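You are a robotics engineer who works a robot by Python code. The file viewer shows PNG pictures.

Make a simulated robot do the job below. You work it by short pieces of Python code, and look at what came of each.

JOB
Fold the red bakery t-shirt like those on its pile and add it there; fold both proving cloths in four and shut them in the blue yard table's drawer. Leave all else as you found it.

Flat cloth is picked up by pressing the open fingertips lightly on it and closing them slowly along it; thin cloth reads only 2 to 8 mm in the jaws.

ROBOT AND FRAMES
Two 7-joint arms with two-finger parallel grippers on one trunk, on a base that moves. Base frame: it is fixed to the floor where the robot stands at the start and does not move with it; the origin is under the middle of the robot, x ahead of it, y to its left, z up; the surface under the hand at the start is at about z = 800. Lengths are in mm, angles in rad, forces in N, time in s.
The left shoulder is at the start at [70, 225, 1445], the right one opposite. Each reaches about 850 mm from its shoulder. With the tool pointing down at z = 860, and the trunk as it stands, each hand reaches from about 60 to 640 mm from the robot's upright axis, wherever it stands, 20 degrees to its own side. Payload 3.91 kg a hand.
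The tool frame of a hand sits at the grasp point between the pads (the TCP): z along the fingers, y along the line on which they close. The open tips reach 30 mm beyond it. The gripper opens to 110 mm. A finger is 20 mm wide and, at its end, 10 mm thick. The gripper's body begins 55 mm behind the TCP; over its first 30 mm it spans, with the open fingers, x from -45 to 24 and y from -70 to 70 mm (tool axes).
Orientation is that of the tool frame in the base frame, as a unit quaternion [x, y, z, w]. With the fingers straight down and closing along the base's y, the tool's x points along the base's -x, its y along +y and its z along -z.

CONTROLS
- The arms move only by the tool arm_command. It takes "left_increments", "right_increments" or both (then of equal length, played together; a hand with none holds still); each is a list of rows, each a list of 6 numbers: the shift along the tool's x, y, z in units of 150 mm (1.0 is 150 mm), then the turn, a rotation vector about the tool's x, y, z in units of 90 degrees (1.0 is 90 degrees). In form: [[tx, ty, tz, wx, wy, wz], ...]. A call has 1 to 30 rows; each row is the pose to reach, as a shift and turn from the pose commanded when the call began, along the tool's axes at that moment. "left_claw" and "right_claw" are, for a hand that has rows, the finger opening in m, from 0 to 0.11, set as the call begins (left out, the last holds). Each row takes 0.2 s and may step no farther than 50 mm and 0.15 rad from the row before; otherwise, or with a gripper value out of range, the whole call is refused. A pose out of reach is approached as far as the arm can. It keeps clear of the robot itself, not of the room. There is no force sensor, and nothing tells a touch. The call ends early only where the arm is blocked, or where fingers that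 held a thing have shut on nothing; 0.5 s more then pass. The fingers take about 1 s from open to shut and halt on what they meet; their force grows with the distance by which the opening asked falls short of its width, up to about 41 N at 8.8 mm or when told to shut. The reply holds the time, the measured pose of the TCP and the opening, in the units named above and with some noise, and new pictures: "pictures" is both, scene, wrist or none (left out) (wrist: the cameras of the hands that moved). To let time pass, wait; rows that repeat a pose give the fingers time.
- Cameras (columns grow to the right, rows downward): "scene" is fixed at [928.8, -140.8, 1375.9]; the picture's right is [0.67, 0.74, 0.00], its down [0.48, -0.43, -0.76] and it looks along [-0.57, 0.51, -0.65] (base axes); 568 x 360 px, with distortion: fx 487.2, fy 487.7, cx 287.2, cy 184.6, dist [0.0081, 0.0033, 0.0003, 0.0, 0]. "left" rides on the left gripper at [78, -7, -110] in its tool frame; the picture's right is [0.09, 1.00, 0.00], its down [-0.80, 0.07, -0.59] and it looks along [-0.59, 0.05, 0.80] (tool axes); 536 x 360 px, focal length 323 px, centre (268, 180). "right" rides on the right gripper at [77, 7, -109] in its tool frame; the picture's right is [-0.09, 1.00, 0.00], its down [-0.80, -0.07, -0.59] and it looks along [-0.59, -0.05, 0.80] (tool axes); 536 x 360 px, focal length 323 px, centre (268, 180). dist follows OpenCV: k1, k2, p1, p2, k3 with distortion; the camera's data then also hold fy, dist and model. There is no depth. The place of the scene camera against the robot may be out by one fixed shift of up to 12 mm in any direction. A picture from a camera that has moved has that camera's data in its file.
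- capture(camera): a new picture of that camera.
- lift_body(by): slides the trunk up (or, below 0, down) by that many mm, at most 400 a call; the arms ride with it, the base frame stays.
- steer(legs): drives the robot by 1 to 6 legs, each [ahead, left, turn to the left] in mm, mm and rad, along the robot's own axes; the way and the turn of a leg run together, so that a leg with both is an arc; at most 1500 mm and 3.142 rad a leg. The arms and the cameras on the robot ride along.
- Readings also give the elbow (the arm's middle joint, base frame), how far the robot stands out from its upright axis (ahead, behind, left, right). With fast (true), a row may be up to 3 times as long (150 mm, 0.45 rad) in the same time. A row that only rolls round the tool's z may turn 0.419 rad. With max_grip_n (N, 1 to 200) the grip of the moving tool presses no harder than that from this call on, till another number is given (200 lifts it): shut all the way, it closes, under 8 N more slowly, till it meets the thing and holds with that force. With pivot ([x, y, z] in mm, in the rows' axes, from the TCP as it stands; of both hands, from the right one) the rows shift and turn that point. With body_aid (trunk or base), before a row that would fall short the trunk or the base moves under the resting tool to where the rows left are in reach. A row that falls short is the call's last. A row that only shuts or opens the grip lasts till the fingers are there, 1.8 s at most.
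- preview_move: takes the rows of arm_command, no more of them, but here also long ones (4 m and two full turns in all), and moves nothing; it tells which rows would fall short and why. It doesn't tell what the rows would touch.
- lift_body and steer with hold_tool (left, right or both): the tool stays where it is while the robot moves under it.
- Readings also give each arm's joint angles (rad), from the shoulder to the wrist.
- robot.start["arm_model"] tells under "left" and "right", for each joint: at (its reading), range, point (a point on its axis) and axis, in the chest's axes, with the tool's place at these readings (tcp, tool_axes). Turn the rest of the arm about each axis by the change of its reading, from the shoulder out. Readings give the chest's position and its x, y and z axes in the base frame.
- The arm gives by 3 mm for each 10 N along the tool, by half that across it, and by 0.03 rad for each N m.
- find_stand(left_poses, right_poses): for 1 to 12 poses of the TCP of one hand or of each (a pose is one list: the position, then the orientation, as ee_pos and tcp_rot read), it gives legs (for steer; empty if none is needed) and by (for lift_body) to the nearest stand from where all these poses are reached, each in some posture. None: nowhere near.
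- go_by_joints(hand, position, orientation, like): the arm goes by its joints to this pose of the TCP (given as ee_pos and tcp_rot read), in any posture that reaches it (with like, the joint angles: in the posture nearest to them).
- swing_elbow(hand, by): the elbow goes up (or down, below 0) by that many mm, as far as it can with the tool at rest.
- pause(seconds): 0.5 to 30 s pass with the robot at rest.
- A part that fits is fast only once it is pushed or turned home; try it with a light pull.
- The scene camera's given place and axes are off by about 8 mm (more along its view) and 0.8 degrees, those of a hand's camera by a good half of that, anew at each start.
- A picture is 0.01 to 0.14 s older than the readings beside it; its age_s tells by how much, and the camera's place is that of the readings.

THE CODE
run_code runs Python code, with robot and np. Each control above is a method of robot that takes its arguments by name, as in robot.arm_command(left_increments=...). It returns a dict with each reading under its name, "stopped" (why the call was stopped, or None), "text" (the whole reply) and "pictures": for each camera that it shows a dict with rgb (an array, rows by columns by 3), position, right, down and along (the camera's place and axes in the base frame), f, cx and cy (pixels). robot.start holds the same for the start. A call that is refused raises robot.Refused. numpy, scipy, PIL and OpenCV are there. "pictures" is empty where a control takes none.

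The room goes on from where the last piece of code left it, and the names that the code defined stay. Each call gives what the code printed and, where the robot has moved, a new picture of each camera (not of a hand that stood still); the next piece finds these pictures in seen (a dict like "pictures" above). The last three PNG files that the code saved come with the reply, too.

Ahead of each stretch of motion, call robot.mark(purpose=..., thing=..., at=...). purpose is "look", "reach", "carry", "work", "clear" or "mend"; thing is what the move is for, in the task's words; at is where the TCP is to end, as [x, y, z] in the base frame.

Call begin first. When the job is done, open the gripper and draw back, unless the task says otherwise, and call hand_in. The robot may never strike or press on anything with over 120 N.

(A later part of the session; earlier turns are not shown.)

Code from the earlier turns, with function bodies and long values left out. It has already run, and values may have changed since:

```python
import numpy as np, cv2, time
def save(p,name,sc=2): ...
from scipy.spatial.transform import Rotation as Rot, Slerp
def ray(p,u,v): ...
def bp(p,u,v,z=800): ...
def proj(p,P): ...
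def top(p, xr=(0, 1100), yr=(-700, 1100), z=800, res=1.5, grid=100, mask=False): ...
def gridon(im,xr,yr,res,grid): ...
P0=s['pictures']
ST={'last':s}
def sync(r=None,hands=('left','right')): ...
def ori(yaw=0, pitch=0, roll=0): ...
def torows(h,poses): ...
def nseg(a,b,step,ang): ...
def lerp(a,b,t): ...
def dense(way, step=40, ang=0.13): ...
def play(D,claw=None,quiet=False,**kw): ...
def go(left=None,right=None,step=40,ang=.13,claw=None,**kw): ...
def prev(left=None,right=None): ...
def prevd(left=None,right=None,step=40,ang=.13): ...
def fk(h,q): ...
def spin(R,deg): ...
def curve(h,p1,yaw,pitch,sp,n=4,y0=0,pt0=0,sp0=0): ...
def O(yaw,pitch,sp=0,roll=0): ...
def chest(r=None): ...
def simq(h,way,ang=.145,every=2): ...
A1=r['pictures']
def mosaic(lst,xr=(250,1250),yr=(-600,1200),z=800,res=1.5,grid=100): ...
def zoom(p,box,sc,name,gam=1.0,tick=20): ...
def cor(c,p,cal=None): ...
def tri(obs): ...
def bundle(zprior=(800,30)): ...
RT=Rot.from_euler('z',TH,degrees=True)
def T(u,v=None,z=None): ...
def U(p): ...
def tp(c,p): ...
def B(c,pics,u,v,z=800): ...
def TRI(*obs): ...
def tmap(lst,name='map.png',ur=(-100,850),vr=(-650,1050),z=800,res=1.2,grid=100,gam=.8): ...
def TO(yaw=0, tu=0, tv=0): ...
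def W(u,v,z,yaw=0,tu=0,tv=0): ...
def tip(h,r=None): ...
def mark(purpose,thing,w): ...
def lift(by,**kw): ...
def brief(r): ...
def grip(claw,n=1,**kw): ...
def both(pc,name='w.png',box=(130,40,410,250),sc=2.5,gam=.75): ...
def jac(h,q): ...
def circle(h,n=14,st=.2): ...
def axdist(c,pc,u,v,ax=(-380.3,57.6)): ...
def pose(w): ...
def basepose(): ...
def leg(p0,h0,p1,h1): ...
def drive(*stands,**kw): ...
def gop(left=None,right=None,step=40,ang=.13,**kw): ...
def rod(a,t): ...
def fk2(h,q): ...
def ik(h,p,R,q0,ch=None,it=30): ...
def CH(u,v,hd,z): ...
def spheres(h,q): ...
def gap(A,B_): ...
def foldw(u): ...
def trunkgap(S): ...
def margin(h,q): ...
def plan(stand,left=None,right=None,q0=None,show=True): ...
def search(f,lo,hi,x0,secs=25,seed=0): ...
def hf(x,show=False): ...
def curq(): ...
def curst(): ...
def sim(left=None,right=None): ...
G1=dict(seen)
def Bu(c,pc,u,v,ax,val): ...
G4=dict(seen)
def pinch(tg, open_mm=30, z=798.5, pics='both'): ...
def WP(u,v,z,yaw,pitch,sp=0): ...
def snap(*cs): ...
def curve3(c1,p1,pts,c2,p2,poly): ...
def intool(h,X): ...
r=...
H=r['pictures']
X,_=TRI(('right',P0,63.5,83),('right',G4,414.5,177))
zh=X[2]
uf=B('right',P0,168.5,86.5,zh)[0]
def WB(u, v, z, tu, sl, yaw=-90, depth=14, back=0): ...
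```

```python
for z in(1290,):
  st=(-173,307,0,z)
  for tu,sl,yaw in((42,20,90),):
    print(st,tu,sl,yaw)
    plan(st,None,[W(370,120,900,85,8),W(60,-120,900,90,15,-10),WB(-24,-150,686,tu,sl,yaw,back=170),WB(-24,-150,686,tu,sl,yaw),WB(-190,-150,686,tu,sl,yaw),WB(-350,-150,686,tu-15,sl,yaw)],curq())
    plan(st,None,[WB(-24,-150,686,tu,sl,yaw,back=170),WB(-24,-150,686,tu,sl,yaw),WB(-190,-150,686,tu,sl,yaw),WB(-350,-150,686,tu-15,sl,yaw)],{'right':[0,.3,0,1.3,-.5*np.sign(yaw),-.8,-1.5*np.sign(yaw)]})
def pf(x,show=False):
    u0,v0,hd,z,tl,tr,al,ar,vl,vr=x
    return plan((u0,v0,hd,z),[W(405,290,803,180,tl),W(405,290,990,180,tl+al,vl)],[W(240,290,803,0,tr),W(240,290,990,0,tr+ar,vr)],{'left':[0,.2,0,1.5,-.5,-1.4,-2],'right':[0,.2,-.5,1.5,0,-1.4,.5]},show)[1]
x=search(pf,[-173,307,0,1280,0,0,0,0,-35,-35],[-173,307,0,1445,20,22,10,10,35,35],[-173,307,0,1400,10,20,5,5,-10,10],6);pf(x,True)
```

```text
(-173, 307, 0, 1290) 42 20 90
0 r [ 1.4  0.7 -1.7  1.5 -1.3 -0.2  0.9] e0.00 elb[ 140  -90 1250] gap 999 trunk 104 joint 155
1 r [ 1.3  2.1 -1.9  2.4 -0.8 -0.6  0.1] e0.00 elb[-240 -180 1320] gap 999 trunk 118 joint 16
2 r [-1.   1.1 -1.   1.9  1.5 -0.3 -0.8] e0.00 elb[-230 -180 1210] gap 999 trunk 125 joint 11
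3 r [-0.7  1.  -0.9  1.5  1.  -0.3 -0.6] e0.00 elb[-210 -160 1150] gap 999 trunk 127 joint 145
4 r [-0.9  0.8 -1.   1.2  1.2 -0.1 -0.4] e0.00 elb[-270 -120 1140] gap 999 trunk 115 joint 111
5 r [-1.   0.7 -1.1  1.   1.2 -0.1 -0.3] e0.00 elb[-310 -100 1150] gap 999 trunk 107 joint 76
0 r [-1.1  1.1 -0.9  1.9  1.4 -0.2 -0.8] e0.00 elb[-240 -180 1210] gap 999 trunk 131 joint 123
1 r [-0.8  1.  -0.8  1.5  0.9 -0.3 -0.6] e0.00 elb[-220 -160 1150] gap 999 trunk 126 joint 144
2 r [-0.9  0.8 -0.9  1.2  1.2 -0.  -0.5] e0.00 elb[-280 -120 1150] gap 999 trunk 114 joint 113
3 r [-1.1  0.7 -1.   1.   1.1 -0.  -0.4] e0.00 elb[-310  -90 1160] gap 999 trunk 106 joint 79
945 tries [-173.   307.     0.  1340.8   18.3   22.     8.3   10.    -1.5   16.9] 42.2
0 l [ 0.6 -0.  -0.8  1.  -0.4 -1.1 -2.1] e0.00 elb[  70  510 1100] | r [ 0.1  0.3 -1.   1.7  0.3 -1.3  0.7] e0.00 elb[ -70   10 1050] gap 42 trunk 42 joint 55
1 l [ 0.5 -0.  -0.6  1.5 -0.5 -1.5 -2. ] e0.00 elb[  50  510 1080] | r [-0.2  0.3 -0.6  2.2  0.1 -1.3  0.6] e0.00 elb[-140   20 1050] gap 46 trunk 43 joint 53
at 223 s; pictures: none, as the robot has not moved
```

```python
mark('reach',"blue table's drawer handle",WB(-24,-166,686,45,15,90))
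r=lift(-115,hold_tool='both');brief(r)
R=[W(40,-90,880,90,18,-10),WB(-24,-166,686,45,15,90,back=160),WB(-24,-166,686,45,15,90,back=55)]
sim(right=R)
D=dense({'right':R});print([U(p+R_.apply([0,0,30])).round().tolist() for p,R_ in D['right']])
r=gop(right=R,claw={'right':.036},pictures='both');H=r['pictures'];zoom(H['right'],(100,0,450,240),3.6,'a.png',.75)
```

```text
t 225.2 stopped None
  left tip [394.8 470.1 901.5] cmd [394.8 470.1 901.5] w 50.5 dR 0.000 q [ 0.35 -0.09  0.    1.54 -0.49 -1.77 -1.16] elb [  21.  508. 1027.]
  right tip [369.7 118.8 901.4] cmd [369.7 118.8 901.4] w 59.7 dR 0.000 q [ 1.43  0.68 -1.71  1.53 -1.24 -0.21  0.92] elb [ 140.  -88. 1264.]
  base [-173.  307.] hd -0.0 chest z 1300.3
0 r [ 1.4  0.6 -1.7  1.5 -1.2 -0.2  0.9] e0.00 elb[ 140  -90 1260] gap 999 trunk 104 joint 154
1 r [ 1.1  2.1 -2.1  2.5 -0.3 -0.7 -0.1] e0.00 elb[-230 -190 1350] gap 999 trunk 117 joint 11
2 r [-0.9  1.2 -1.3  1.7  1.5 -0.2 -0.5] e0.00 elb[-210 -190 1210] gap 999 trunk 135 joint 35
3 r [-0.7  1.1 -1.2  1.5  1.2 -0.3 -0.4] e0.00 elb[-190 -180 1180] gap 999 trunk 132 joint 158
[[337.0, 98.0, 899.0], [304.0, 77.0, 897.0], [271.0, 56.0, 895.0], [238.0, 35.0, 893.0], [205.0, 14.0, 890.0], [172.0, -7.0, 888.0], [139.0, -27.0, 886.0], [106.0, -48.0, 884.0], [73.0, -69.0, 882.0], [40.0, -90.0, 880.0], [13.0, -96.0, 864.0], [-14.0, -103.0, 848.0], [-41.0, -109.0, 832.0], [-69.0, -115.0, 817.0], [-96.0, -122.0, 801.0], [-124.0, -128.0, 786.0], [-100.0, -137.0, 762.0], [-76.0, -146.0, 738.0], [-52.0, -155.0, 714.0]]
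19 rows: every row is in reach
t 230.7 stopped None
  left tip [394.5 469.8 900.8] cmd [394.8 470.1 901.5] w 50.5 dR 0.000 q [ 0.36 -0.09  0.    1.52 -0.49 -1.76 -1.16] elb [  22.  508. 1028.]
  right tip [ -52.2 -154.1  712.6] cmd [ -52.  -155.4  714. ] w 35.6 dR 0.005 q [-0.68  1.1  -1.16  1.49  1.16 -0.25 -0.41] elb [-192. -173. 1177.]
  base [-173.  307.] hd -0.0 chest z 1300.6
at 231 s; pictures: scene, right, a.png
```

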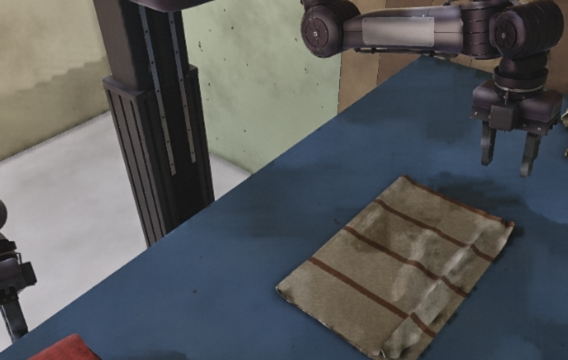

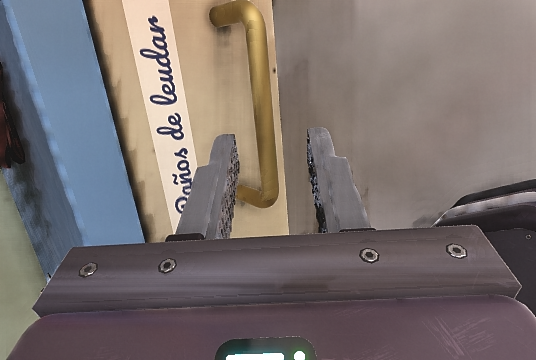

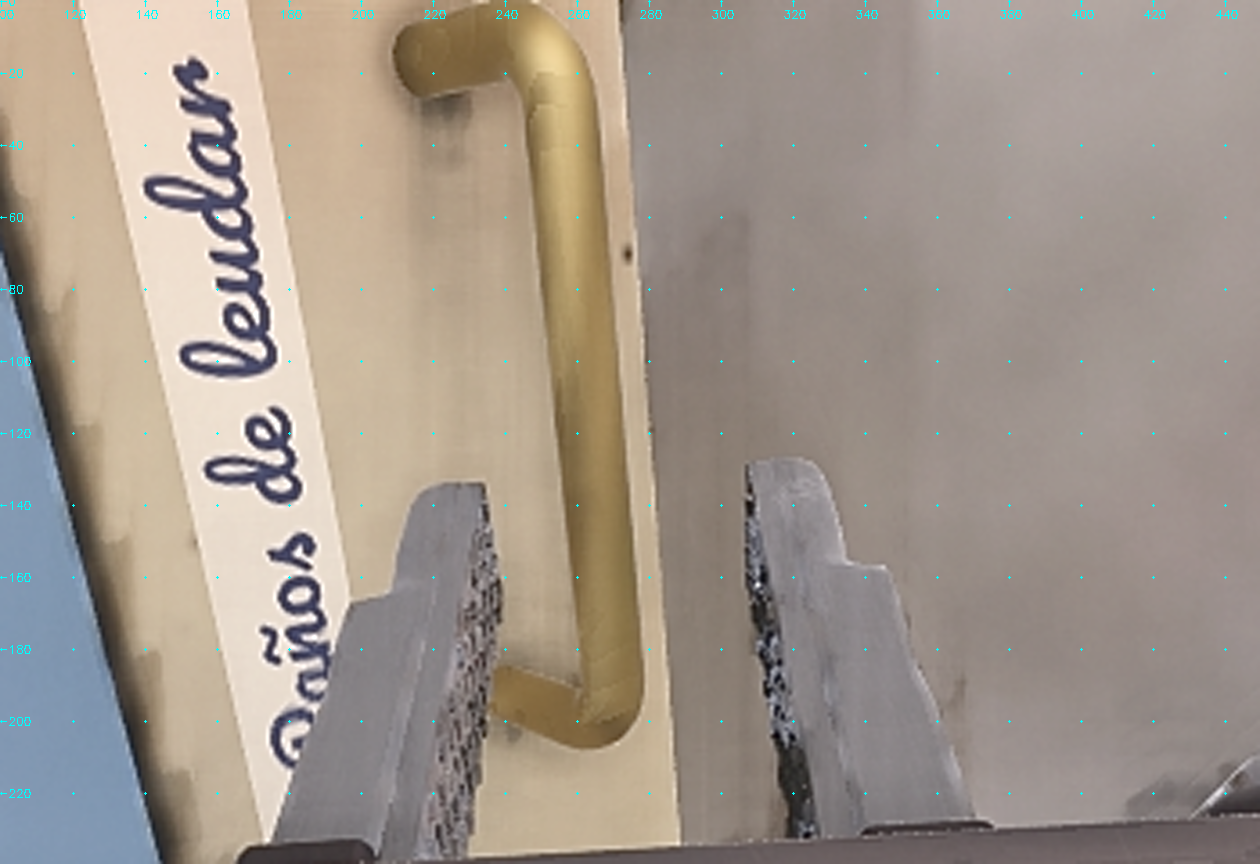

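```python
K6=H
brief(ST['last'])
print('base -v',TRI(('right',P0,76.5,110),('right',G4,398,173.5),('right',K6,216,16)))
print('bend -v',TRI(('right',P0,63.5,83),('right',G4,414.5,177),('right',K6,249,12)))
print('bend +v',TRI(('right',P0,152,60),('right',K6,266,200)))
for u,z in((-24,686),(-24,690),(-21,688),(-22,690)):
    print(u,z,np.round(proj(tp('right',K6['right']),[[u,-205,z],[u,-166,z],[u,-130,z]]),1).tolist())
```

```text
t 230.7 stopped None
  left tip [394.5 469.8 900.8] cmd [394.8 470.1 901.5] w 50.5 dR 0.000 q [ 0.36 -0.09  0.    1.52 -0.49 -1.76 -1.16] elb [  22.  508. 1028.]
  right tip [ -52.2 -154.1  712.6] cmd [ -52.  -155.4  714. ] w 35.6 dR 0.005 q [-0.68  1.1  -1.16  1.49  1.16 -0.25 -0.41] elb [-192. -173. 1177.]
  base [-173.  307.] hd -0.0 chest z 1300.6
base -v (array([   9.7, -224.8,  690.4]), np.float64(2.3))
bend -v (array([ -20.8, -222.3,  688.7]), np.float64(3.8))
bend +v (array([ -24.5, -108.1,  695.1]), np.float64(0.7))
-24 686 [[263.0, 43.8], [268.6, 111.3], [273.2, 165.7]]
-24 690 [[257.9, 44.2], [264.0, 112.4], [268.8, 167.4]]
-21 688 [[257.0, 44.4], [263.0, 111.5], [267.9, 165.7]]
-22 690 [[255.6, 44.5], [261.8, 112.2], [266.8, 166.8]]
at 231 s; pictures: none, as the robot has not moved
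```

```python
def HB(d,back=0):return WB(-23-d,-166,690,45,15,90,back=back)
r=gop(right=[HB(0)],step=18,quiet=True)
r=grip({'right':0},max_grip_n=200)
mark('work',"blue table's drawer, pull it open",HB(300))
r=go(right=[HB(40)],step=8,pictures='both');H=r['pictures']
```

```text
3 rows: every row is in reach
t 232.4 stopped None
  left tip [394.7 470.3 900.6] cmd [394.8 470.1 901.5] w 50.5 dR 0.000 q [ 0.36 -0.09  0.    1.52 -0.49 -1.76 -1.16] elb [  22.  508. 1028.]
  right tip [ -12.3 -167.7  680. ] cmd [ -13.4 -169.6  680.4] w 11.6 dR 0.002 q [-0.58  1.04 -1.11  1.37  1.02 -0.22 -0.37] elb [-186. -164. 1157.]
  base [-173.  307.] hd -0.0 chest z 1300.7
t 234.0 stopped None
  left tip [394.7 469.8 900.7] cmd [394.8 470.1 901.5] w 50.5 dR 0.000 q [ 0.36 -0.09  0.    1.53 -0.49 -1.77 -1.16] elb [  22.  508. 1028.]
  right tip [ -47.4 -167.7  680.1] cmd [ -53.4 -169.6  680.4] w 11.6 dR 0.012 q [-0.63  1.   -1.13  1.31  1.1  -0.18 -0.36] elb [-200. -156. 1153.]
  base [-173.  307.] hd -0.0 chest z 1300.6
at 234 s; pictures: scene, right
```

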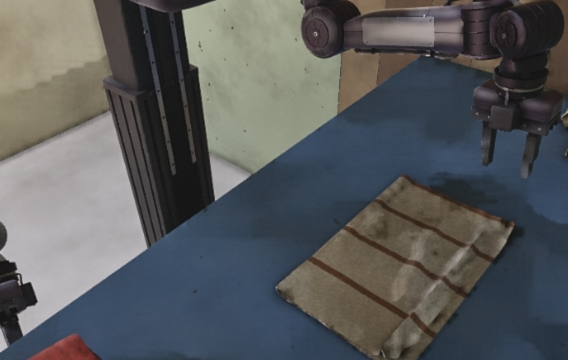

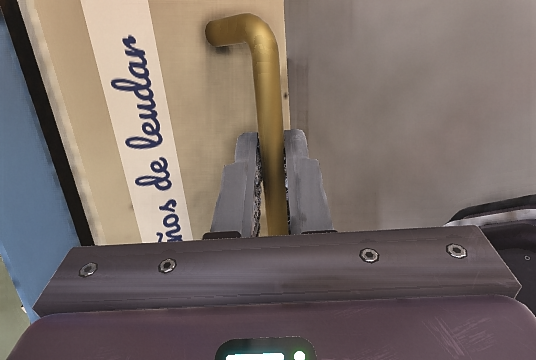

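```python
for d,stp in((190,22),(215,12),(240,12),(260,10),(280,10),(300,10),(320,10)):
    r=go(right=[HB(d)],step=stp,quiet=True,pictures='both')
    lag=tip('right')[0]-(-13.4-d);print(d,round(lag,1),r['right_width'],r['stopped'])
    if lag>10 or r.get('bad') or r['right_width']<8:break
H=r['pictures'];brief(r)
```

```text
190 5.5 11.6 None
215 5.9 11.6 None
240 4.9 11.6 None
260 5.8 11.6 None
280 5.1 11.6 None
300 5.8 11.6 None
320 6.8 11.6 None
t 241.2 stopped None
  left tip [395.  469.7 900.5] cmd [394.8 470.1 901.5] w 50.5 dR 0.000 q [ 0.36 -0.09  0.    1.52 -0.49 -1.77 -1.16] elb [  23.  508. 1028.]
  right tip [-326.6 -168.9  680.5] cmd [-333.4 -169.6  680.4] w 11.6 dR 0.020 q [-0.82  0.24 -0.03  0.24  0.86  1.18 -0.52] elb [-301.   17. 1086.]
  base [-173.  307.] hd -0.0 chest z 1300.1
at 241 s; pictures: scene, right
```

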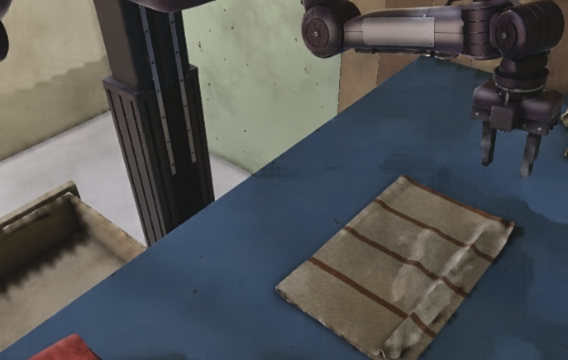

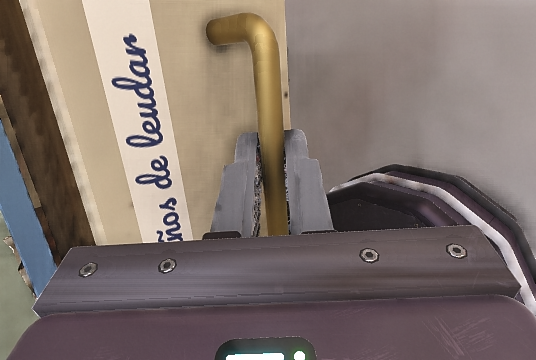

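```python
DO=315
R=[WB(-23-DO,-166,690,38,15,90,back=30),W(-365,-165,830,90,22,-12),W(-170,-235,940,90,12,-12)]
sim(right=R);pv=prevd(right=R,step=[15,35,40])
if 'every row' in pv['text']:
    mark('clear',"blue table's drawer handle",R[-1])
    play({'right':[HB(DO+1)]},{'right':.036},quiet=True);grip({'right':.036},n=2,quiet=True)
    r=gop(right=R,step=[15,35,40],pictures='both');H=r['pictures'];K7=H
    zoom(H['right'],(0,0,536,250),2.6,'a.png',.65);zoom(H['scene'],(0,160,170,340),5,'b.png',.55,10)
```

```text
0 r [-0.8  0.2 -0.1  0.3  0.9  1.1 -0.4] e0.00 elb[-310   10 1090] gap 999 trunk 74 joint -29
1 r [-1.1  0.4 -0.7  0.6  1.2  0.5 -0.3] e0.00 elb[-340  -40 1150] gap 999 trunk 90 joint 28
2 r [-1.2  1.1 -1.4  1.4  1.5 -0.2 -0.3] e0.02 elb[-240 -180 1240] gap 999 trunk 120 joint 96
3 r [-1.2  2.1 -1.5  2.2  1.3 -0.3 -0.1] e0.00 elb[  20 -190 1360] gap 999 trunk 134 joint 69
12 rows: right hand would fall short: row 6 (row 6: joint 1, 5 at its end (1 is at the shoulder); short by 13.0 mm and 0.017 rad; another posture of the arm reaches the last pose; with body_aid the robot looks for a place from which the rows are in reach)
at 241 s; pictures: scene
```

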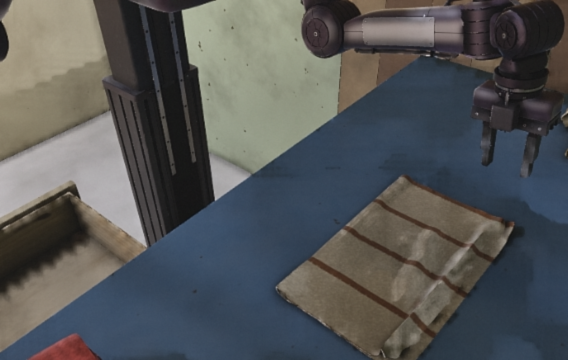

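```python
R=[WB(-23-DO,-166,690,36,15,90,back=28),W(-345,-170,805,90,8,-18),W(-170,-250,920,90,5,-14)]
sim(right=R+[W(60,-90,950,60,15,-10),W(240,290,850,0,20)]);pv=prevd(right=R,step=[15,35,40])
if 'every row' in pv['text']:
    mark('clear',"blue table's drawer handle",R[-1])
    play({'right':[HB(DO+1)]*3},{'right':.036},quiet=True)
    r=gop(right=R,step=[15,35,40],pictures='both');H=r['pictures'];K7=H
    zoom(H['right'],(0,0,536,250),2.6,'a.png',.65);zoom(H['scene'],(0,160,170,340),5,'b.png',.55,10)
```

```text
0 r [-0.8  0.2 -0.1  0.3  0.9  1.1 -0.4] e0.00 elb[-310   10 1090] gap 999 trunk 74 joint -29
1 r [-1.1  0.5 -0.7  0.7  1.2  0.4 -0.3] e0.00 elb[-340  -50 1160] gap 999 trunk 95 joint 41
2 r [-1.1  1.3 -1.4  1.7  1.2 -0.5 -0.4] e0.00 elb[-190 -210 1250] gap 999 trunk 127 joint 129
3 r [-1.1  2.2 -1.4  2.2  1.  -0.3  0.1] e0.00 elb[  40 -170 1370] gap 999 trunk 130 joint 68
4 r [-0.5  2.6 -0.8  2.5  0.1 -0.4  1.1] e0.08 elb[  20 -100 1510] gap 999 trunk 107 joint 0
5 r [-1.2  2.6  0.7  2.2 -0.6 -0.4  2.9] e0.45 elb[ 140  -70 1390] gap 999 trunk 100 joint 0
12 rows: every row is in reach
12 rows: every row is in reach
t 246.7 stopped None
  left tip [395.1 469.9 900.7] cmd [394.8 470.1 901.5] w 50.5 dR 0.000 q [ 0.36 -0.09  0.    1.53 -0.48 -1.77 -1.16] elb [  22.  508. 1028.]
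  right tip [-168.  -249.1  919.3] cmd [-170. -250.  920.] w 35.6 dR 0.003 q [-0.76  2.17 -1.59  2.17  0.86 -0.24 -0.02] elb [   2. -172. 1412.]
  base [-173.  307.] hd -0.0 chest z 1300.2
at 247 s; pictures: scene, right, a.png, b.png
```

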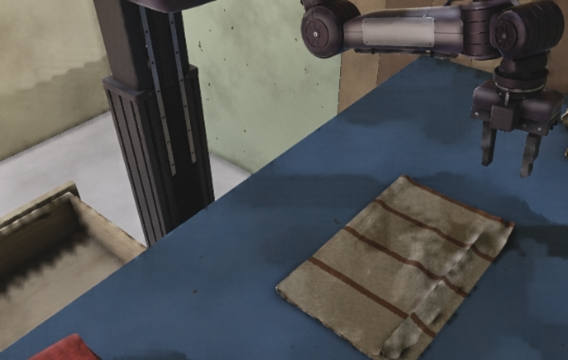

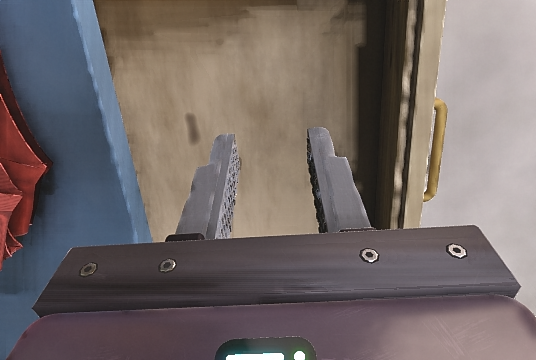

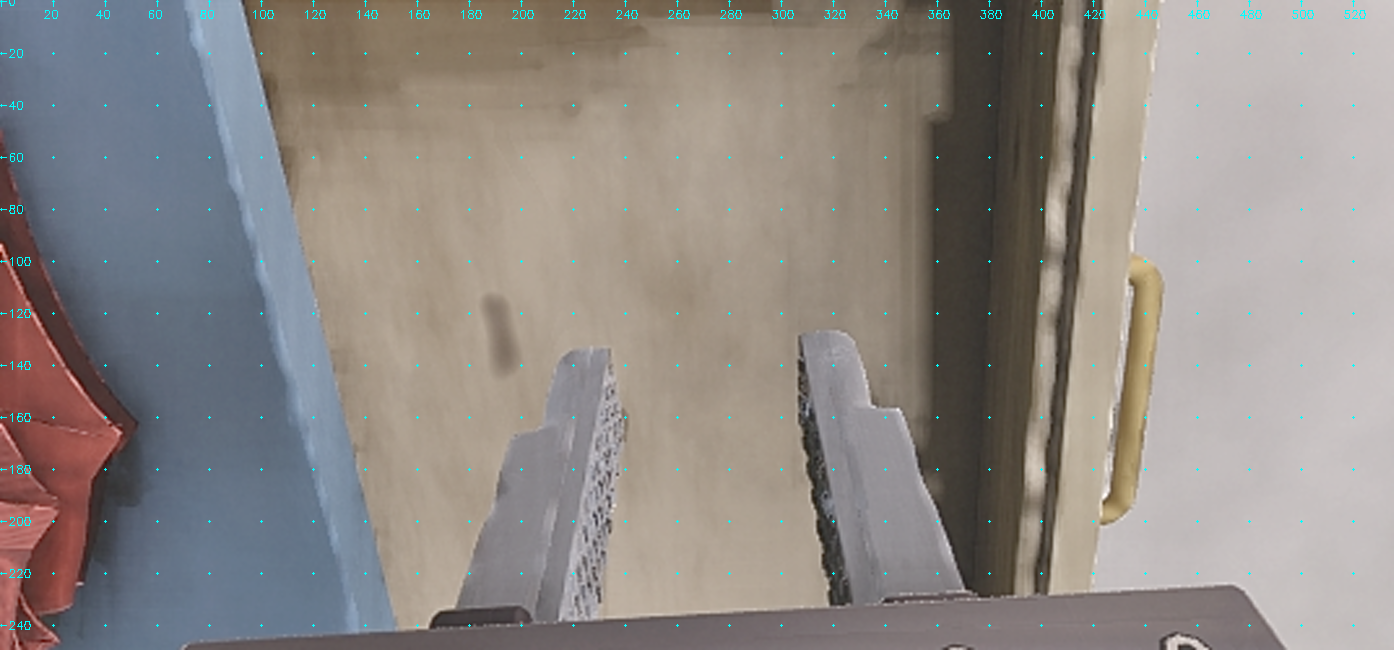

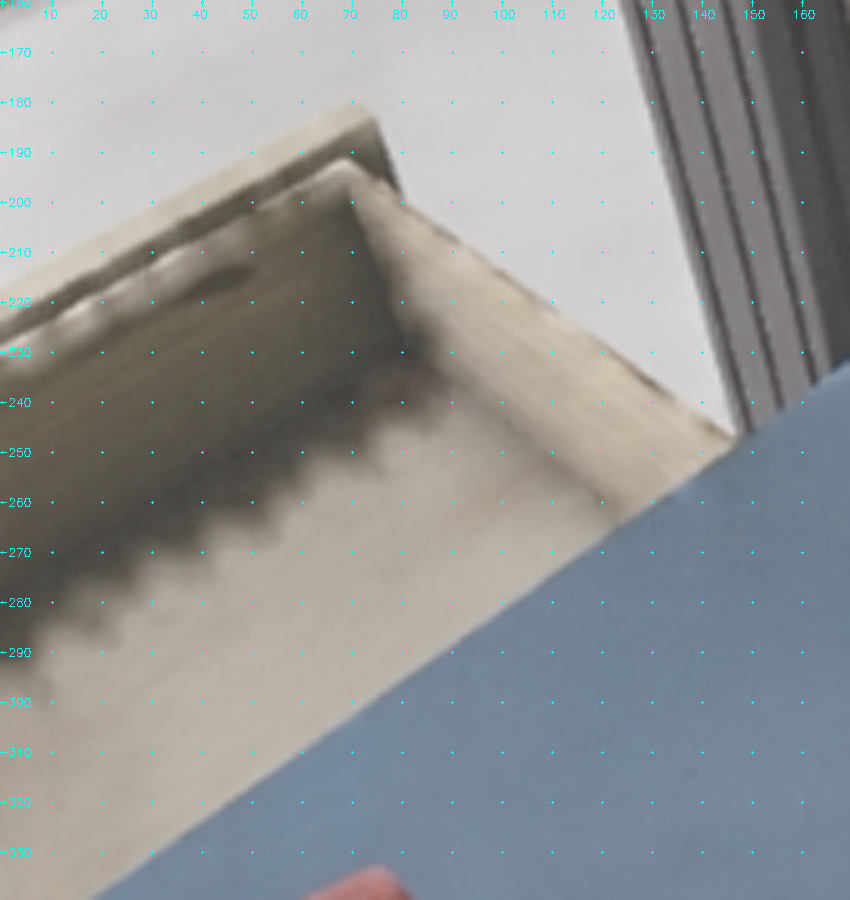

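```python
print('front top',Bu('scene',K7,71,180,0,9-DO),Bu('scene',K7,71,180,1,93))
for zz in(740,750):print('inner top corner',B('scene',K7,69,195.5,zz),B('right',K7,402,100,zz))
for zz in(650,660,670):print('floor corner',B('scene',K7,82,228,zz),B('right',K7,381,100,zz))
print('edge underside',Bu('right',K7,118,100,0,0))
def df(x,show=False):
    u0,v0,hd,z,tl,tr,vl,vr=x;w=[]
    for vs in(0,215):
        a=[W(-58,-335+vs,990,180,tl,vl),W(-58,-335+vs,840,180,tl,vl),W(-58,-165+vs,700,180,tl,0)];b=[W(-222,-335+vs,990,0,tr,vr),W(-222,-335+vs,840,0,tr,vr),W(-222,-165+vs,700,0,tr,0)]
        w.append(plan((u0,v0+vs*.8,hd,z),a,b,{'left':[0,.2,0,1.5,-.5,-1.4,-1.2],'right':[0,.2,-.3,1.5,-.5,-1.4,-.8]},show)[1])
    return min(w)
x=search(df,[-330,120,-90,1250,15,5,-35,-35],[-120,300,-45,1345,25,15,0,0],[-200,150,-70,1300,20,12,-20,-20],8);df(x,True)
```

```text
front top [-306.    93.   755.2] [-306.1   93.   755.2]
inner top corner [-285.4   71.1  740. ] [-281.5 -239.2  740. ]
inner top corner [-272.7   66.5  750. ] [-278.7 -240.9  750. ]
floor corner [-284.    71.8  650. ] [-280.3 -225.5  650. ]
floor corner [-273.    67.8  660. ] [-278.2 -227.2  660. ]
floor corner [-261.9   63.8  670. ] [-276.  -228.8  670. ]
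edge underside [   0.  -260.   771.9]
251 tries [-207.7  127.1  -63.3 1303.3   19.9   10.7  -23.2  -13.3] 8.4
0 l [ 0.6  0.  -1.1  1.7  0.2 -1.8 -1.1] e0.00 elb[ 100    0 1060] | r [-0.1 -0.2  0.2  2.3 -0.3 -1.9 -1.1] e0.00 elb[-320   10 1010] gap 33 trunk 9 joint 16
1 l [ 0.5  0.1 -1.3  1.4  0.2 -1.5 -1. ] e0.00 elb[  90   30 1050] | r [-0.3 -0.1  0.1  2.1 -0.3 -1.4 -1. ] e0.00 elb[-380   50 1010] gap 33 trunk 12 joint 25
2 l [ 0.2  0.1 -1.2  1.3  0.2 -1.5 -1. ] e0.00 elb[  70  110 1010] | r [-0.6 -0.  -0.1  1.9 -0.2 -1.1 -0.9] e0.00 elb[-440  120 1050] gap 26 trunk 34 joint 43
0 l [ 0.5  0.1 -1.1  1.9 -0.1 -1.9 -0.9] e0.00 elb[ 100  210 1050] | r [-0.3 -0.2  0.1  2.5 -0.3 -1.9 -1. ] e0.00 elb[-350  220 1020] gap 33 trunk 12 joint 8
1 l [ 0.5  0.2 -1.3  1.6 -0.  -1.5 -0.7] e0.00 elb[ 120  220 1050] | r [-0.5 -0.1  0.1  2.2 -0.3 -1.4 -0.9] e0.00 elb[-420  250 1030] gap 33 trunk 17 joint 24
2 l [ 0.2  0.2 -1.3  1.5 -0.  -1.6 -0.8] e0.00 elb[  90  310 1010] | r [-0.7  0.1 -0.2  1.9 -0.2 -1.1 -0.8] e0.00 elb[-480  290 1070] gap 26 trunk 51 joint 23
at 247 s; pictures: none, as the robot has not moved
```

```python
def f2(u,yaw,t,a,tv):return [W(u,291,840,yaw,t),W(u,291,803,yaw,t),W(u,300,980,yaw,t+a,tv),W(u,275,945,yaw,t+a,tv),W(u,135,820,yaw,t,tv+5)]
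for z,tl in((1345,10),(1345,14),(1330,8)):
    print(z,tl);q,_=plan((-173,307,0,z),f2(408,180,tl,3,0),f2(238,0,22,5,10),{'left':[0.4,0,-.3,1.2,-.8,-1.3,-1.9],'right':[0,.3,-.8,1.6,0.1,-1.3,.6]})
```

```text
1345 10
0 l [ 0.7 -0.1 -0.6  0.9 -0.6 -1.3 -2. ] e0.00 elb[  90  490 1120] | r [ 0.1  0.3 -1.   1.8  0.3 -1.4  0.7] e0.00 elb[ -60   10 1060] gap 59 trunk 35 joint 43
1 l [ 0.7 -0.1 -0.7  0.7 -0.5 -1.1 -2. ] e0.00 elb[  90  480 1130] | r [ 0.1  0.3 -1.   1.7  0.3 -1.3  0.7] e0.00 elb[ -70   10 1050] gap 64 trunk 34 joint 37
2 l [ 0.6 -0.2 -0.3  1.2 -0.9 -1.7 -1.9] e0.00 elb[  70  460 1110] | r [ 0.   0.3 -0.8  2.2  0.2 -1.5  0.7] e0.00 elb[ -80   10 1060] gap 35 trunk 21 joint 27
3 l [ 0.6 -0.2 -0.4  1.1 -0.8 -1.6 -1.9] e0.00 elb[  80  470 1120] | r [-0.1  0.3 -0.7  2.1  0.2 -1.4  0.6] e0.00 elb[-120    0 1050] gap 66 trunk 26 joint 33
4 l [ 0.8 -0.4 -0.8  0.5 -0.3 -1.1 -2. ] e0.17 elb[ 100  400 1170] | r [-0.3 -0.3  0.3  1.9 -0.5 -1.2  0.1] e0.00 elb[-180  170 1070] gap 87 trunk 0 joint 0
1345 14
0 l [ 0.6 -0.1 -0.7  0.9 -0.6 -1.2 -2. ] e0.00 elb[  80  500 1110] | r [ 0.1  0.3 -1.   1.8  0.3 -1.4  0.7] e0.00 elb[ -60   10 1060] gap 54 trunk 40 joint 51
1 l [ 0.6 -0.1 -0.7  0.8 -0.5 -1.1 -2. ] e0.00 elb[  90  500 1120] | r [ 0.1  0.3 -1.   1.7  0.3 -1.3  0.7] e0.00 elb[ -70   10 1050] gap 58 trunk 39 joint 49
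2 l [ 0.6 -0.2 -0.3  1.3 -0.8 -1.6 -1.9] e0.00 elb[  70  480 1110] | r [ 0.   0.3 -0.8  2.2  0.2 -1.5  0.7] e0.00 elb[ -80   10 1060] gap 37 trunk 27 joint 32
3 l [ 0.6 -0.1 -0.5  1.2 -0.8 -1.5 -1.9] e0.00 elb[  80  480 1110] | r [-0.1  0.3 -0.7  2.1  0.2 -1.4  0.6] e0.00 elb[-120    0 1050] gap 65 trunk 32 joint 41
4 l [ 0.8 -0.4 -0.9  0.5 -0.3 -1.1 -2. ] e0.14 elb[  90  400 1160] | r [-0.3 -0.3  0.3  1.9 -0.5 -1.2  0.1] e0.00 elb[-180  170 1070] gap 82 trunk 0 joint 0
1330 8
0 l [ 0.7 -0.1 -0.5  0.8 -0.7 -1.3 -2. ] e0.00 elb[  90  480 1110] | r [ 0.1  0.3 -1.   1.8  0.3 -1.4  0.7] e0.00 elb[ -60    0 1040] gap 56 trunk 33 joint 40
1 l [ 0.7 -0.1 -0.6  0.7 -0.6 -1.2 -2. ] e0.00 elb[ 100  480 1120] | r [ 0.1  0.3 -1.   1.7  0.3 -1.3  0.7] e0.00 elb[ -60   10 1040] gap 65 trunk 33 joint 38
2 l [ 0.6 -0.3 -0.2  1.2 -0.9 -1.8 -1.9] e0.00 elb[  80  450 1110] | r [ 0.1  0.3 -0.8  2.2  0.2 -1.6  0.7] e0.00 elb[ -80   10 1040] gap 27 trunk 15 joint 18
3 l [ 0.7 -0.2 -0.3  1.1 -0.9 -1.6 -1.9] e0.00 elb[  90  460 1110] | r [-0.1  0.3 -0.7  2.2  0.2 -1.4  0.6] e0.00 elb[-120    0 1040] gap 59 trunk 21 joint 25
4 l [ 0.8 -0.4 -0.8  0.5 -0.4 -1.2 -2. ] e0.17 elb[ 100  400 1150] | r [-0.3 -0.3  0.3  1.9 -0.6 -1.2  0.2] e0.00 elb[-180  160 1050] gap 91 trunk 1 joint 0
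at 247 s; pictures: none, as the robot has not moved
```

```python
def f2(u,yaw,t,a,tv):return [W(u,291,840,yaw,t),W(u,291,803,yaw,t),W(u,300,975,yaw,t+a,tv),W(u,355,975,yaw,t+a,tv),W(u,335,945,yaw,t+a,tv),W(u,195,820,yaw,t,tv)]
qh,_=plan((-173,307,0,1345),f2(408,180,14,3,-5)[:1],f2(238,0,22,5,15)[:1],{'left':[0.4,0,-.3,1.2,-.8,-1.3,-1.9],'right':[0,.3,-.8,1.6,0.1,-1.3,.6]},False)
q,w=plan((-173,307,0,1345),f2(408,180,14,3,-5),f2(238,0,22,5,15),qh)
if w>15:
    mark('reach','striped proving cloth, middle line',W(238,291,803,0,22))
    lift(45)
    w1=W(215,215,945,0,24);ql,_=ik('right',*w1,qh['right'])
    r=robot.go_by_joints(hand='right',position=pose(w1)[:3],orientation=pose(w1)[3:],like=[float(a) for a in ql]);ST['last']=r;sync(r);brief(r)
    L=[W(410,340,880,-165,13),W(408,291,840,180,14)];R=[W(230,265,875,0,22),W(238,293,840,0,22)]
    sim(L,R)
    r=gop(left=L,right=R,claw={'left':.05,'right':.05},pictures='both');H=r['pictures']
    tmap([('scene',K7),('left',H),('right',H)],ur=(150,500),vr=(80,500),res=.4,grid=50,z=803)
```

```text
0 l [ 0.6 -0.1 -0.7  0.9 -0.6 -1.2 -2. ] e0.00 elb[  80  500 1110] | r [ 0.1  0.3 -1.   1.8  0.3 -1.4  0.7] e0.00 elb[ -60   10 1060] gap 54 trunk 40 joint 51
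1 l [ 0.6 -0.1 -0.7  0.8 -0.5 -1.1 -2. ] e0.00 elb[  90  500 1120] | r [ 0.1  0.3 -1.   1.7  0.3 -1.3  0.7] e0.00 elb[ -70   10 1050] gap 58 trunk 39 joint 49
2 l [ 0.5 -0.2 -0.3  1.3 -0.9 -1.6 -1.9] e0.00 elb[  60  480 1100] | r [-0.1  0.2 -0.6  2.2  0.1 -1.4  0.6] e0.00 elb[-130   30 1050] gap 51 trunk 26 joint 35
3 l [ 0.5 -0.2 -0.1  1.4 -1.  -1.6 -2. ] e0.00 elb[  40  480 1090] | r [ 0.1  0.2 -0.9  2.1  0.2 -1.4  0.8] e0.00 elb[ -70   30 1050] gap 26 trunk 27 joint 36
4 l [ 0.5 -0.1 -0.3  1.4 -0.9 -1.5 -1.9] e0.00 elb[  50  500 1090] | r [-0.   0.2 -0.8  2.   0.1 -1.3  0.7] e0.00 elb[-100   30 1050] gap 55 trunk 38 joint 48
5 l [ 0.8 -0.3 -0.8  0.5 -0.4 -1.  -1.9] e0.00 elb[ 100  430 1150] | r [-0.4 -0.  -0.1  1.9 -0.4 -1.1  0.4] e0.00 elb[-190   90 1060] gap 87 trunk 15 joint 11
at 247 s; pictures: none, as the robot has not moved
```

```python
mark('reach','striped proving cloth, middle line',W(238,291,803,0,22))
lift(38)
w1=W(215,215,945,0,24);ql,_=ik('right',*w1,qh['right']);print(np.round(ql,2))
r=robot.go_by_joints(hand='right',position=pose(w1)[:3],orientation=pose(w1)[3:],like=[float(a) for a in ql]);ST['last']=r;sync(r);brief(r)
L=[W(410,340,880,-165,13),W(408,291,840,180,14)];R=[W(230,265,875,0,22),W(238,293,840,0,22)]
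sim(L,R)
r=gop(left=L,right=R,claw={'left':.05,'right':.05},pictures='both');H=r['pictures']
tmap([('scene',K7)],ur=(150,500),vr=(80,500),res=.4,grid=50,z=803)
```

```text
[-0.04  0.52 -0.79  2.24  0.29 -1.57  0.62]
t 252.2 stopped None
  left tip [395.2 470.1 938.7] cmd [395.2 470.1 938.7] w 50.5 dR 0.000 q [ 0.36 -0.09 -0.    1.53 -0.48 -1.77 -1.16] elb [  21.  509. 1066.]
  right tip [215.  214.8 945.3] cmd [215.  214.8 945.3] w 35.6 dR 0.000 q [-0.05  0.53 -0.78  2.26  0.3  -1.56  0.61] elb [-103.  -52. 1072.]
  base [-173.  307.] hd -0.0 chest z 1338.7
0 l [ 0.4 -0.1  0.   1.5 -0.5 -1.8 -1.2] e0.00 elb[  20  510 1070] | r [-0.   0.5 -0.8  2.2  0.3 -1.6  0.6] e0.00 elb[-100  -50 1070] gap 175 trunk 37 joint 21
1 l [ 0.6 -0.  -0.4  1.1 -0.8 -1.4 -1.6] e0.00 elb[  70  520 1100] | r [ 0.1  0.4 -0.9  1.9  0.3 -1.5  0.7] e0.00 elb[ -70  -20 1060] gap 112 trunk 38 joint 26
2 l [ 0.7 -0.  -0.7  0.9 -0.7 -1.2 -1.8] e0.00 elb[  90  510 1120] | r [ 0.1  0.3 -1.   1.8  0.3 -1.4  0.7] e0.00 elb[ -60   10 1050] gap 64 trunk 44 joint 53
13 rows: every row is in reach
t 255.3 stopped None
  left tip [408.5 290.8 840.4] cmd [408. 291. 840.] w 50.5 dR 0.005 q [ 0.65 -0.03 -0.71  0.98 -0.75 -1.22 -1.74] elb [  93.  514. 1110.]
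  right tip [238.  293.  839.3] cmd [238. 293. 840.] w 49.7 dR 0.002 q [ 0.12  0.33 -1.01  1.81  0.31 -1.37  0.74] elb [ -58.    4. 1053.]
  base [-173.  307.] hd -0.0 chest z 1338.6
at 255 s; pictures: scene, right, left, map.png
```

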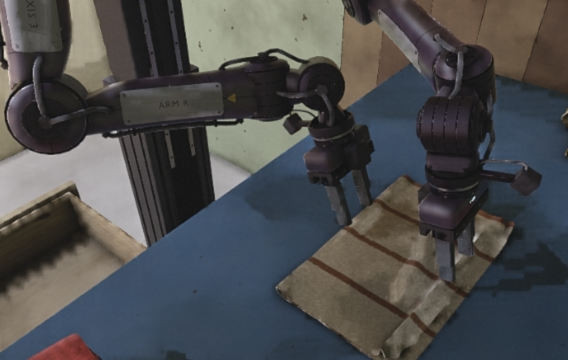

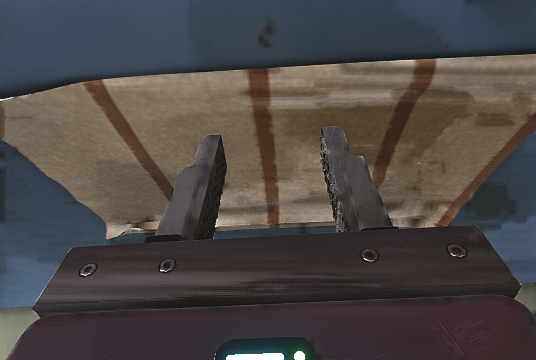

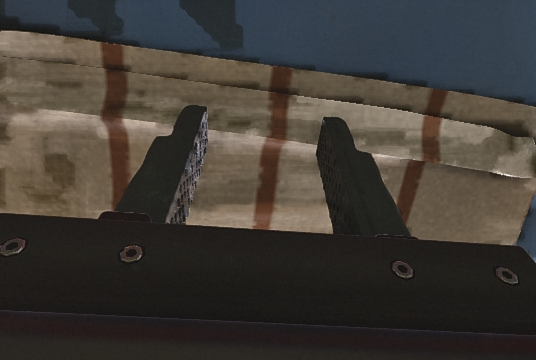

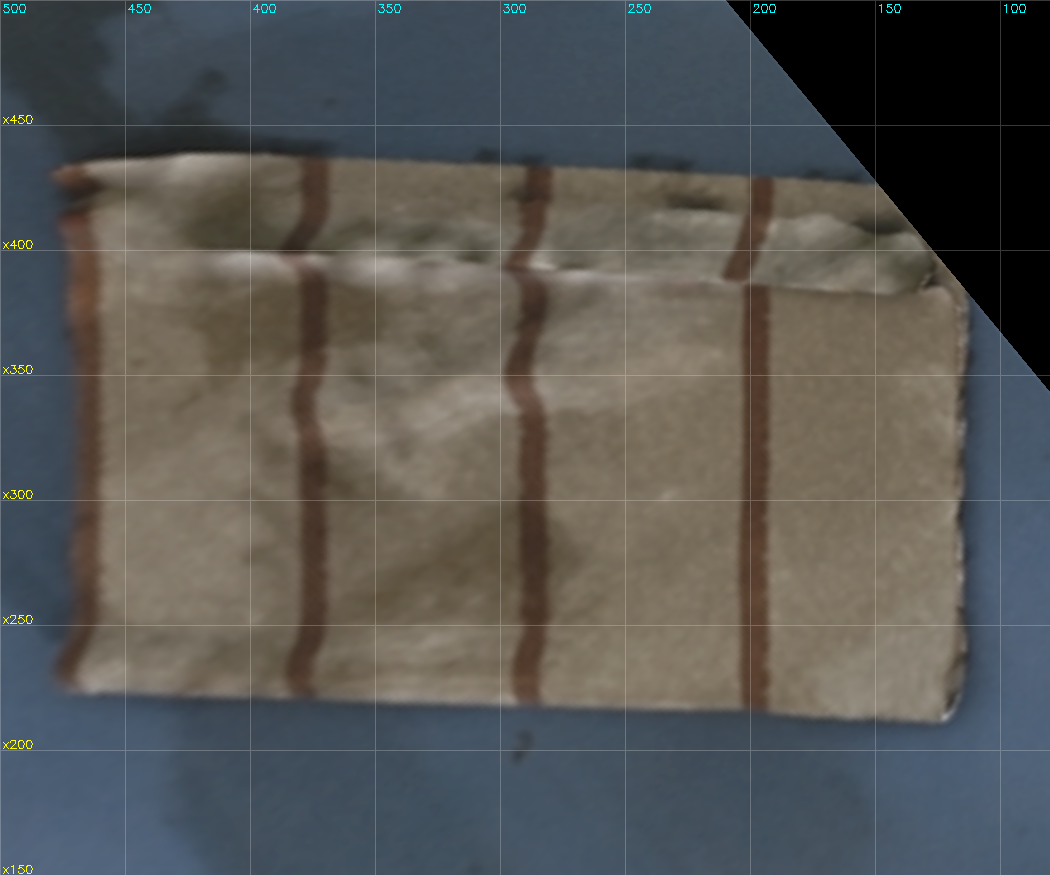

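```python
gop(left=[W(411,290,815,180,14),W(411,290,801,180,14)],right=[W(243,292,815,0,22),W(243,292,802.5,0,22)],step=[25,6])
mark('work','striped proving cloth, second fold',W(243,215,820,0,22,15))
grip({'left':0,'right':0},max_grip_n=7.5,quiet=True);r=grip({'left':0,'right':0},n=3,max_grip_n=200,pictures='both');both(r['pictures'],'a.png',box=(60,0,476,250),sc=1.7,gam=.65)
r=gop(left=[W(411,291,860,180,14)],right=[W(243,293,860,0,23,4)],step=15,pictures='both');H=r['pictures']
both(H,'b.png',box=(60,0,476,250),sc=1.7,gam=.65);zoom(H['scene'],(260,150,540,360),4,'c.png',.6,0)
```

```text
5 rows: every row is in reach
t 256.6 stopped None
  left tip [410.9 289.2 804.7] cmd [411. 290. 801.] w 50.5 dR 0.010 q [ 0.69 -0.04 -0.81  0.83 -0.64 -1.09 -1.78] elb [  99.  508. 1117.]
  right tip [243.2 292.5 805.5] cmd [243.  292.  802.5] w 49.7 dR 0.006 q [ 0.1   0.3  -0.99  1.69  0.29 -1.27  0.73] elb [ -63.   14. 1050.]
  base [-173.  307.] hd -0.0 chest z 1339.1
t 262.1 stopped None
  left tip [412.1 288.9 804.8] cmd [411. 290. 801.] w 2.7 dR 0.004 q [ 0.7  -0.05 -0.81  0.82 -0.64 -1.08 -1.79] elb [ 101.  507. 1118.]
  right tip [243.6 293.2 805.6] cmd [243.  292.  802.5] w 4.6 dR 0.009 q [ 0.1   0.3  -0.99  1.7   0.3  -1.27  0.73] elb [ -63.   13. 1050.]
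  base [-173.  307.] hd -0.0 chest z 1338.8
4 rows: every row is in reach
t 263.5 stopped None
  left tip [410.9 290.8 860.5] cmd [411. 291. 860.] w 2.7 dR 0.004 q [ 0.65 -0.04 -0.65  1.01 -0.8  -1.28 -1.74] elb [  93.  510. 1110.]
  right tip [243.5 292.9 859.9] cmd [243. 293. 860.] w 1.9 dR 0.005 q [ 0.04  0.32 -0.89  1.89  0.25 -1.35  0.69] elb [ -80.    6. 1049.]
  base [-173.  307.] hd -0.0 chest z 1337.6
at 264 s; pictures: scene, right, left, a.png, b.png, c.png
```

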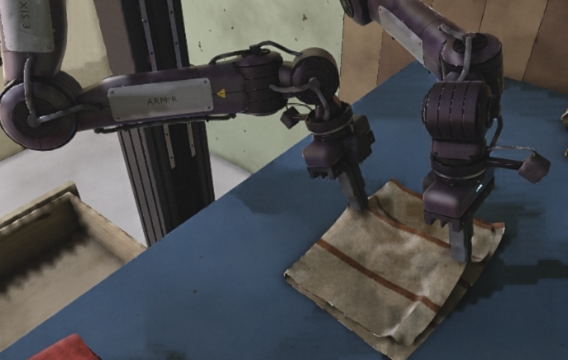

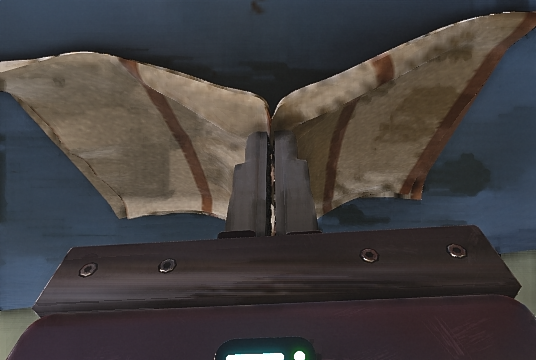

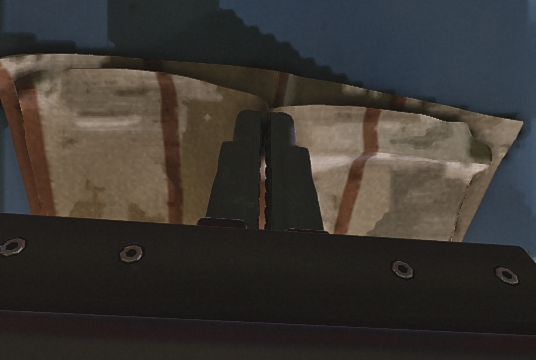

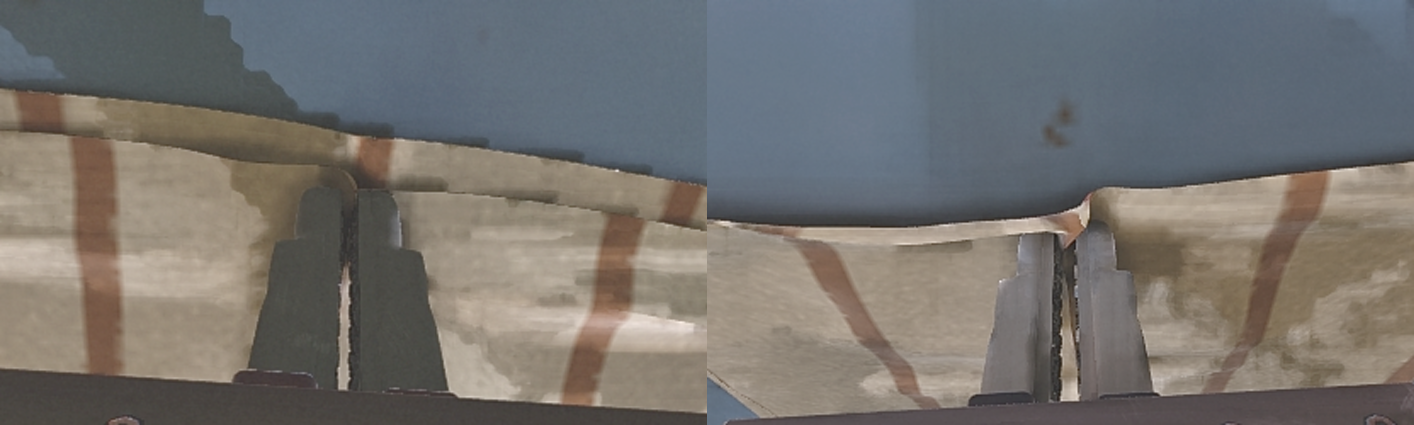

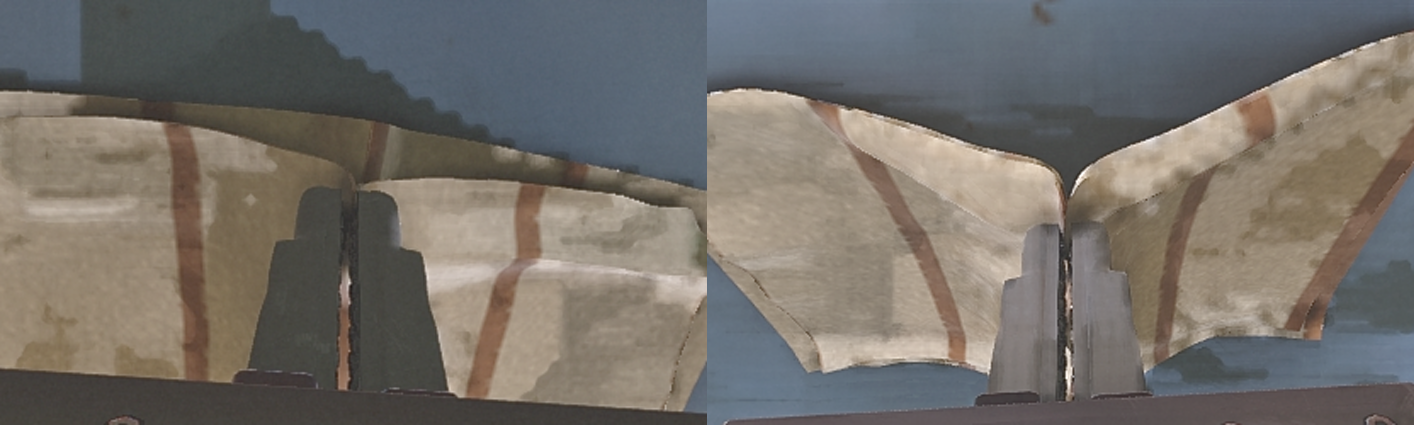

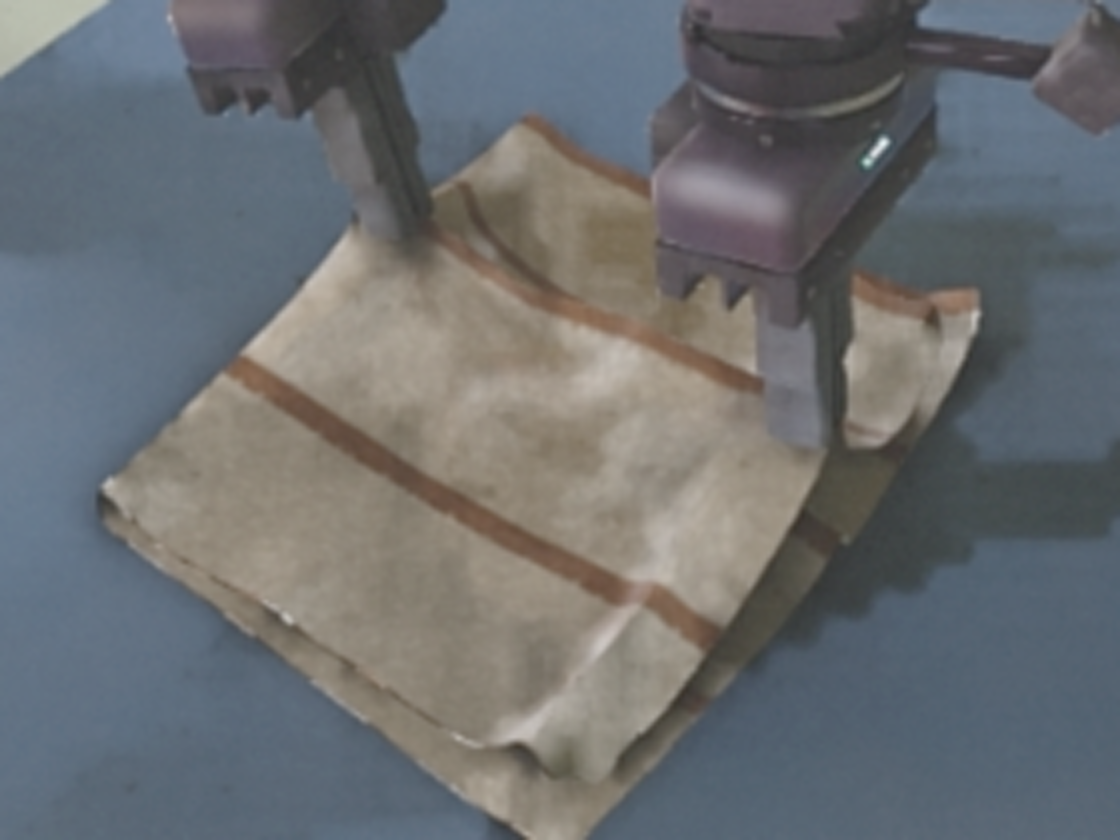

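```python
mark('mend','striped proving cloth, take the lower layer too',W(424,290,800,180,0))
gop(left=[W(411,290,815,180,14)],right=[W(243,292,825,0,22,2)],step=18,quiet=True)
grip({'left':.06},quiet=True)
gop(left=[W(420,290,850,180,10)],step=20,quiet=True)
drive((-133,307,0),hold_tool='both')
r=gop(left=[W(424,290,840,180,-2)],step=20,pictures='both');H=r['pictures']
tmap([('left',H)],ur=(330,480),vr=(170,410),res=.25,grid=10,z=802);zoom(H['scene'],(260,150,540,360),4,'c.png',.6,0)
```

```text
3 rows: every row is in reach
2 rows: every row is in reach
t 268.3 stopped None
  left tip [421.1 289.5 849.7] cmd [421.1 289.5 849.7] w 59.9 dR 0.000 q [ 0.6  -0.06 -0.6   1.04 -0.92 -1.33 -1.66] elb [ 121.  506. 1100.]
  right tip [244.1 291.8 824.6] cmd [244.1 291.8 824.6] w 1.9 dR 0.000 q [ 0.05  0.4  -1.06  1.86  0.37 -1.31  0.74] elb [ -38.  -14. 1055.]
  base [-129.  311.] hd -0.4 chest z 1337.6
2 rows: every row is in reach
t 269.1 stopped None
  left tip [423.3 289.2 840.7] cmd [424. 290. 840.] w 59.9 dR 0.005 q [ 0.76 -0.19 -0.4   0.65 -0.95 -1.37 -1.78] elb [ 155.  470. 1139.]
  right tip [243.4 291.6 824.6] cmd [244.1 291.8 824.6] w 1.9 dR 0.000 q [ 0.05  0.4  -1.06  1.86  0.36 -1.31  0.74] elb [ -37.  -13. 1055.]
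  base [-133.  311.] hd 0.0 chest z 1337.6
at 269 s; pictures: scene, right, left, map.png, c.png
```

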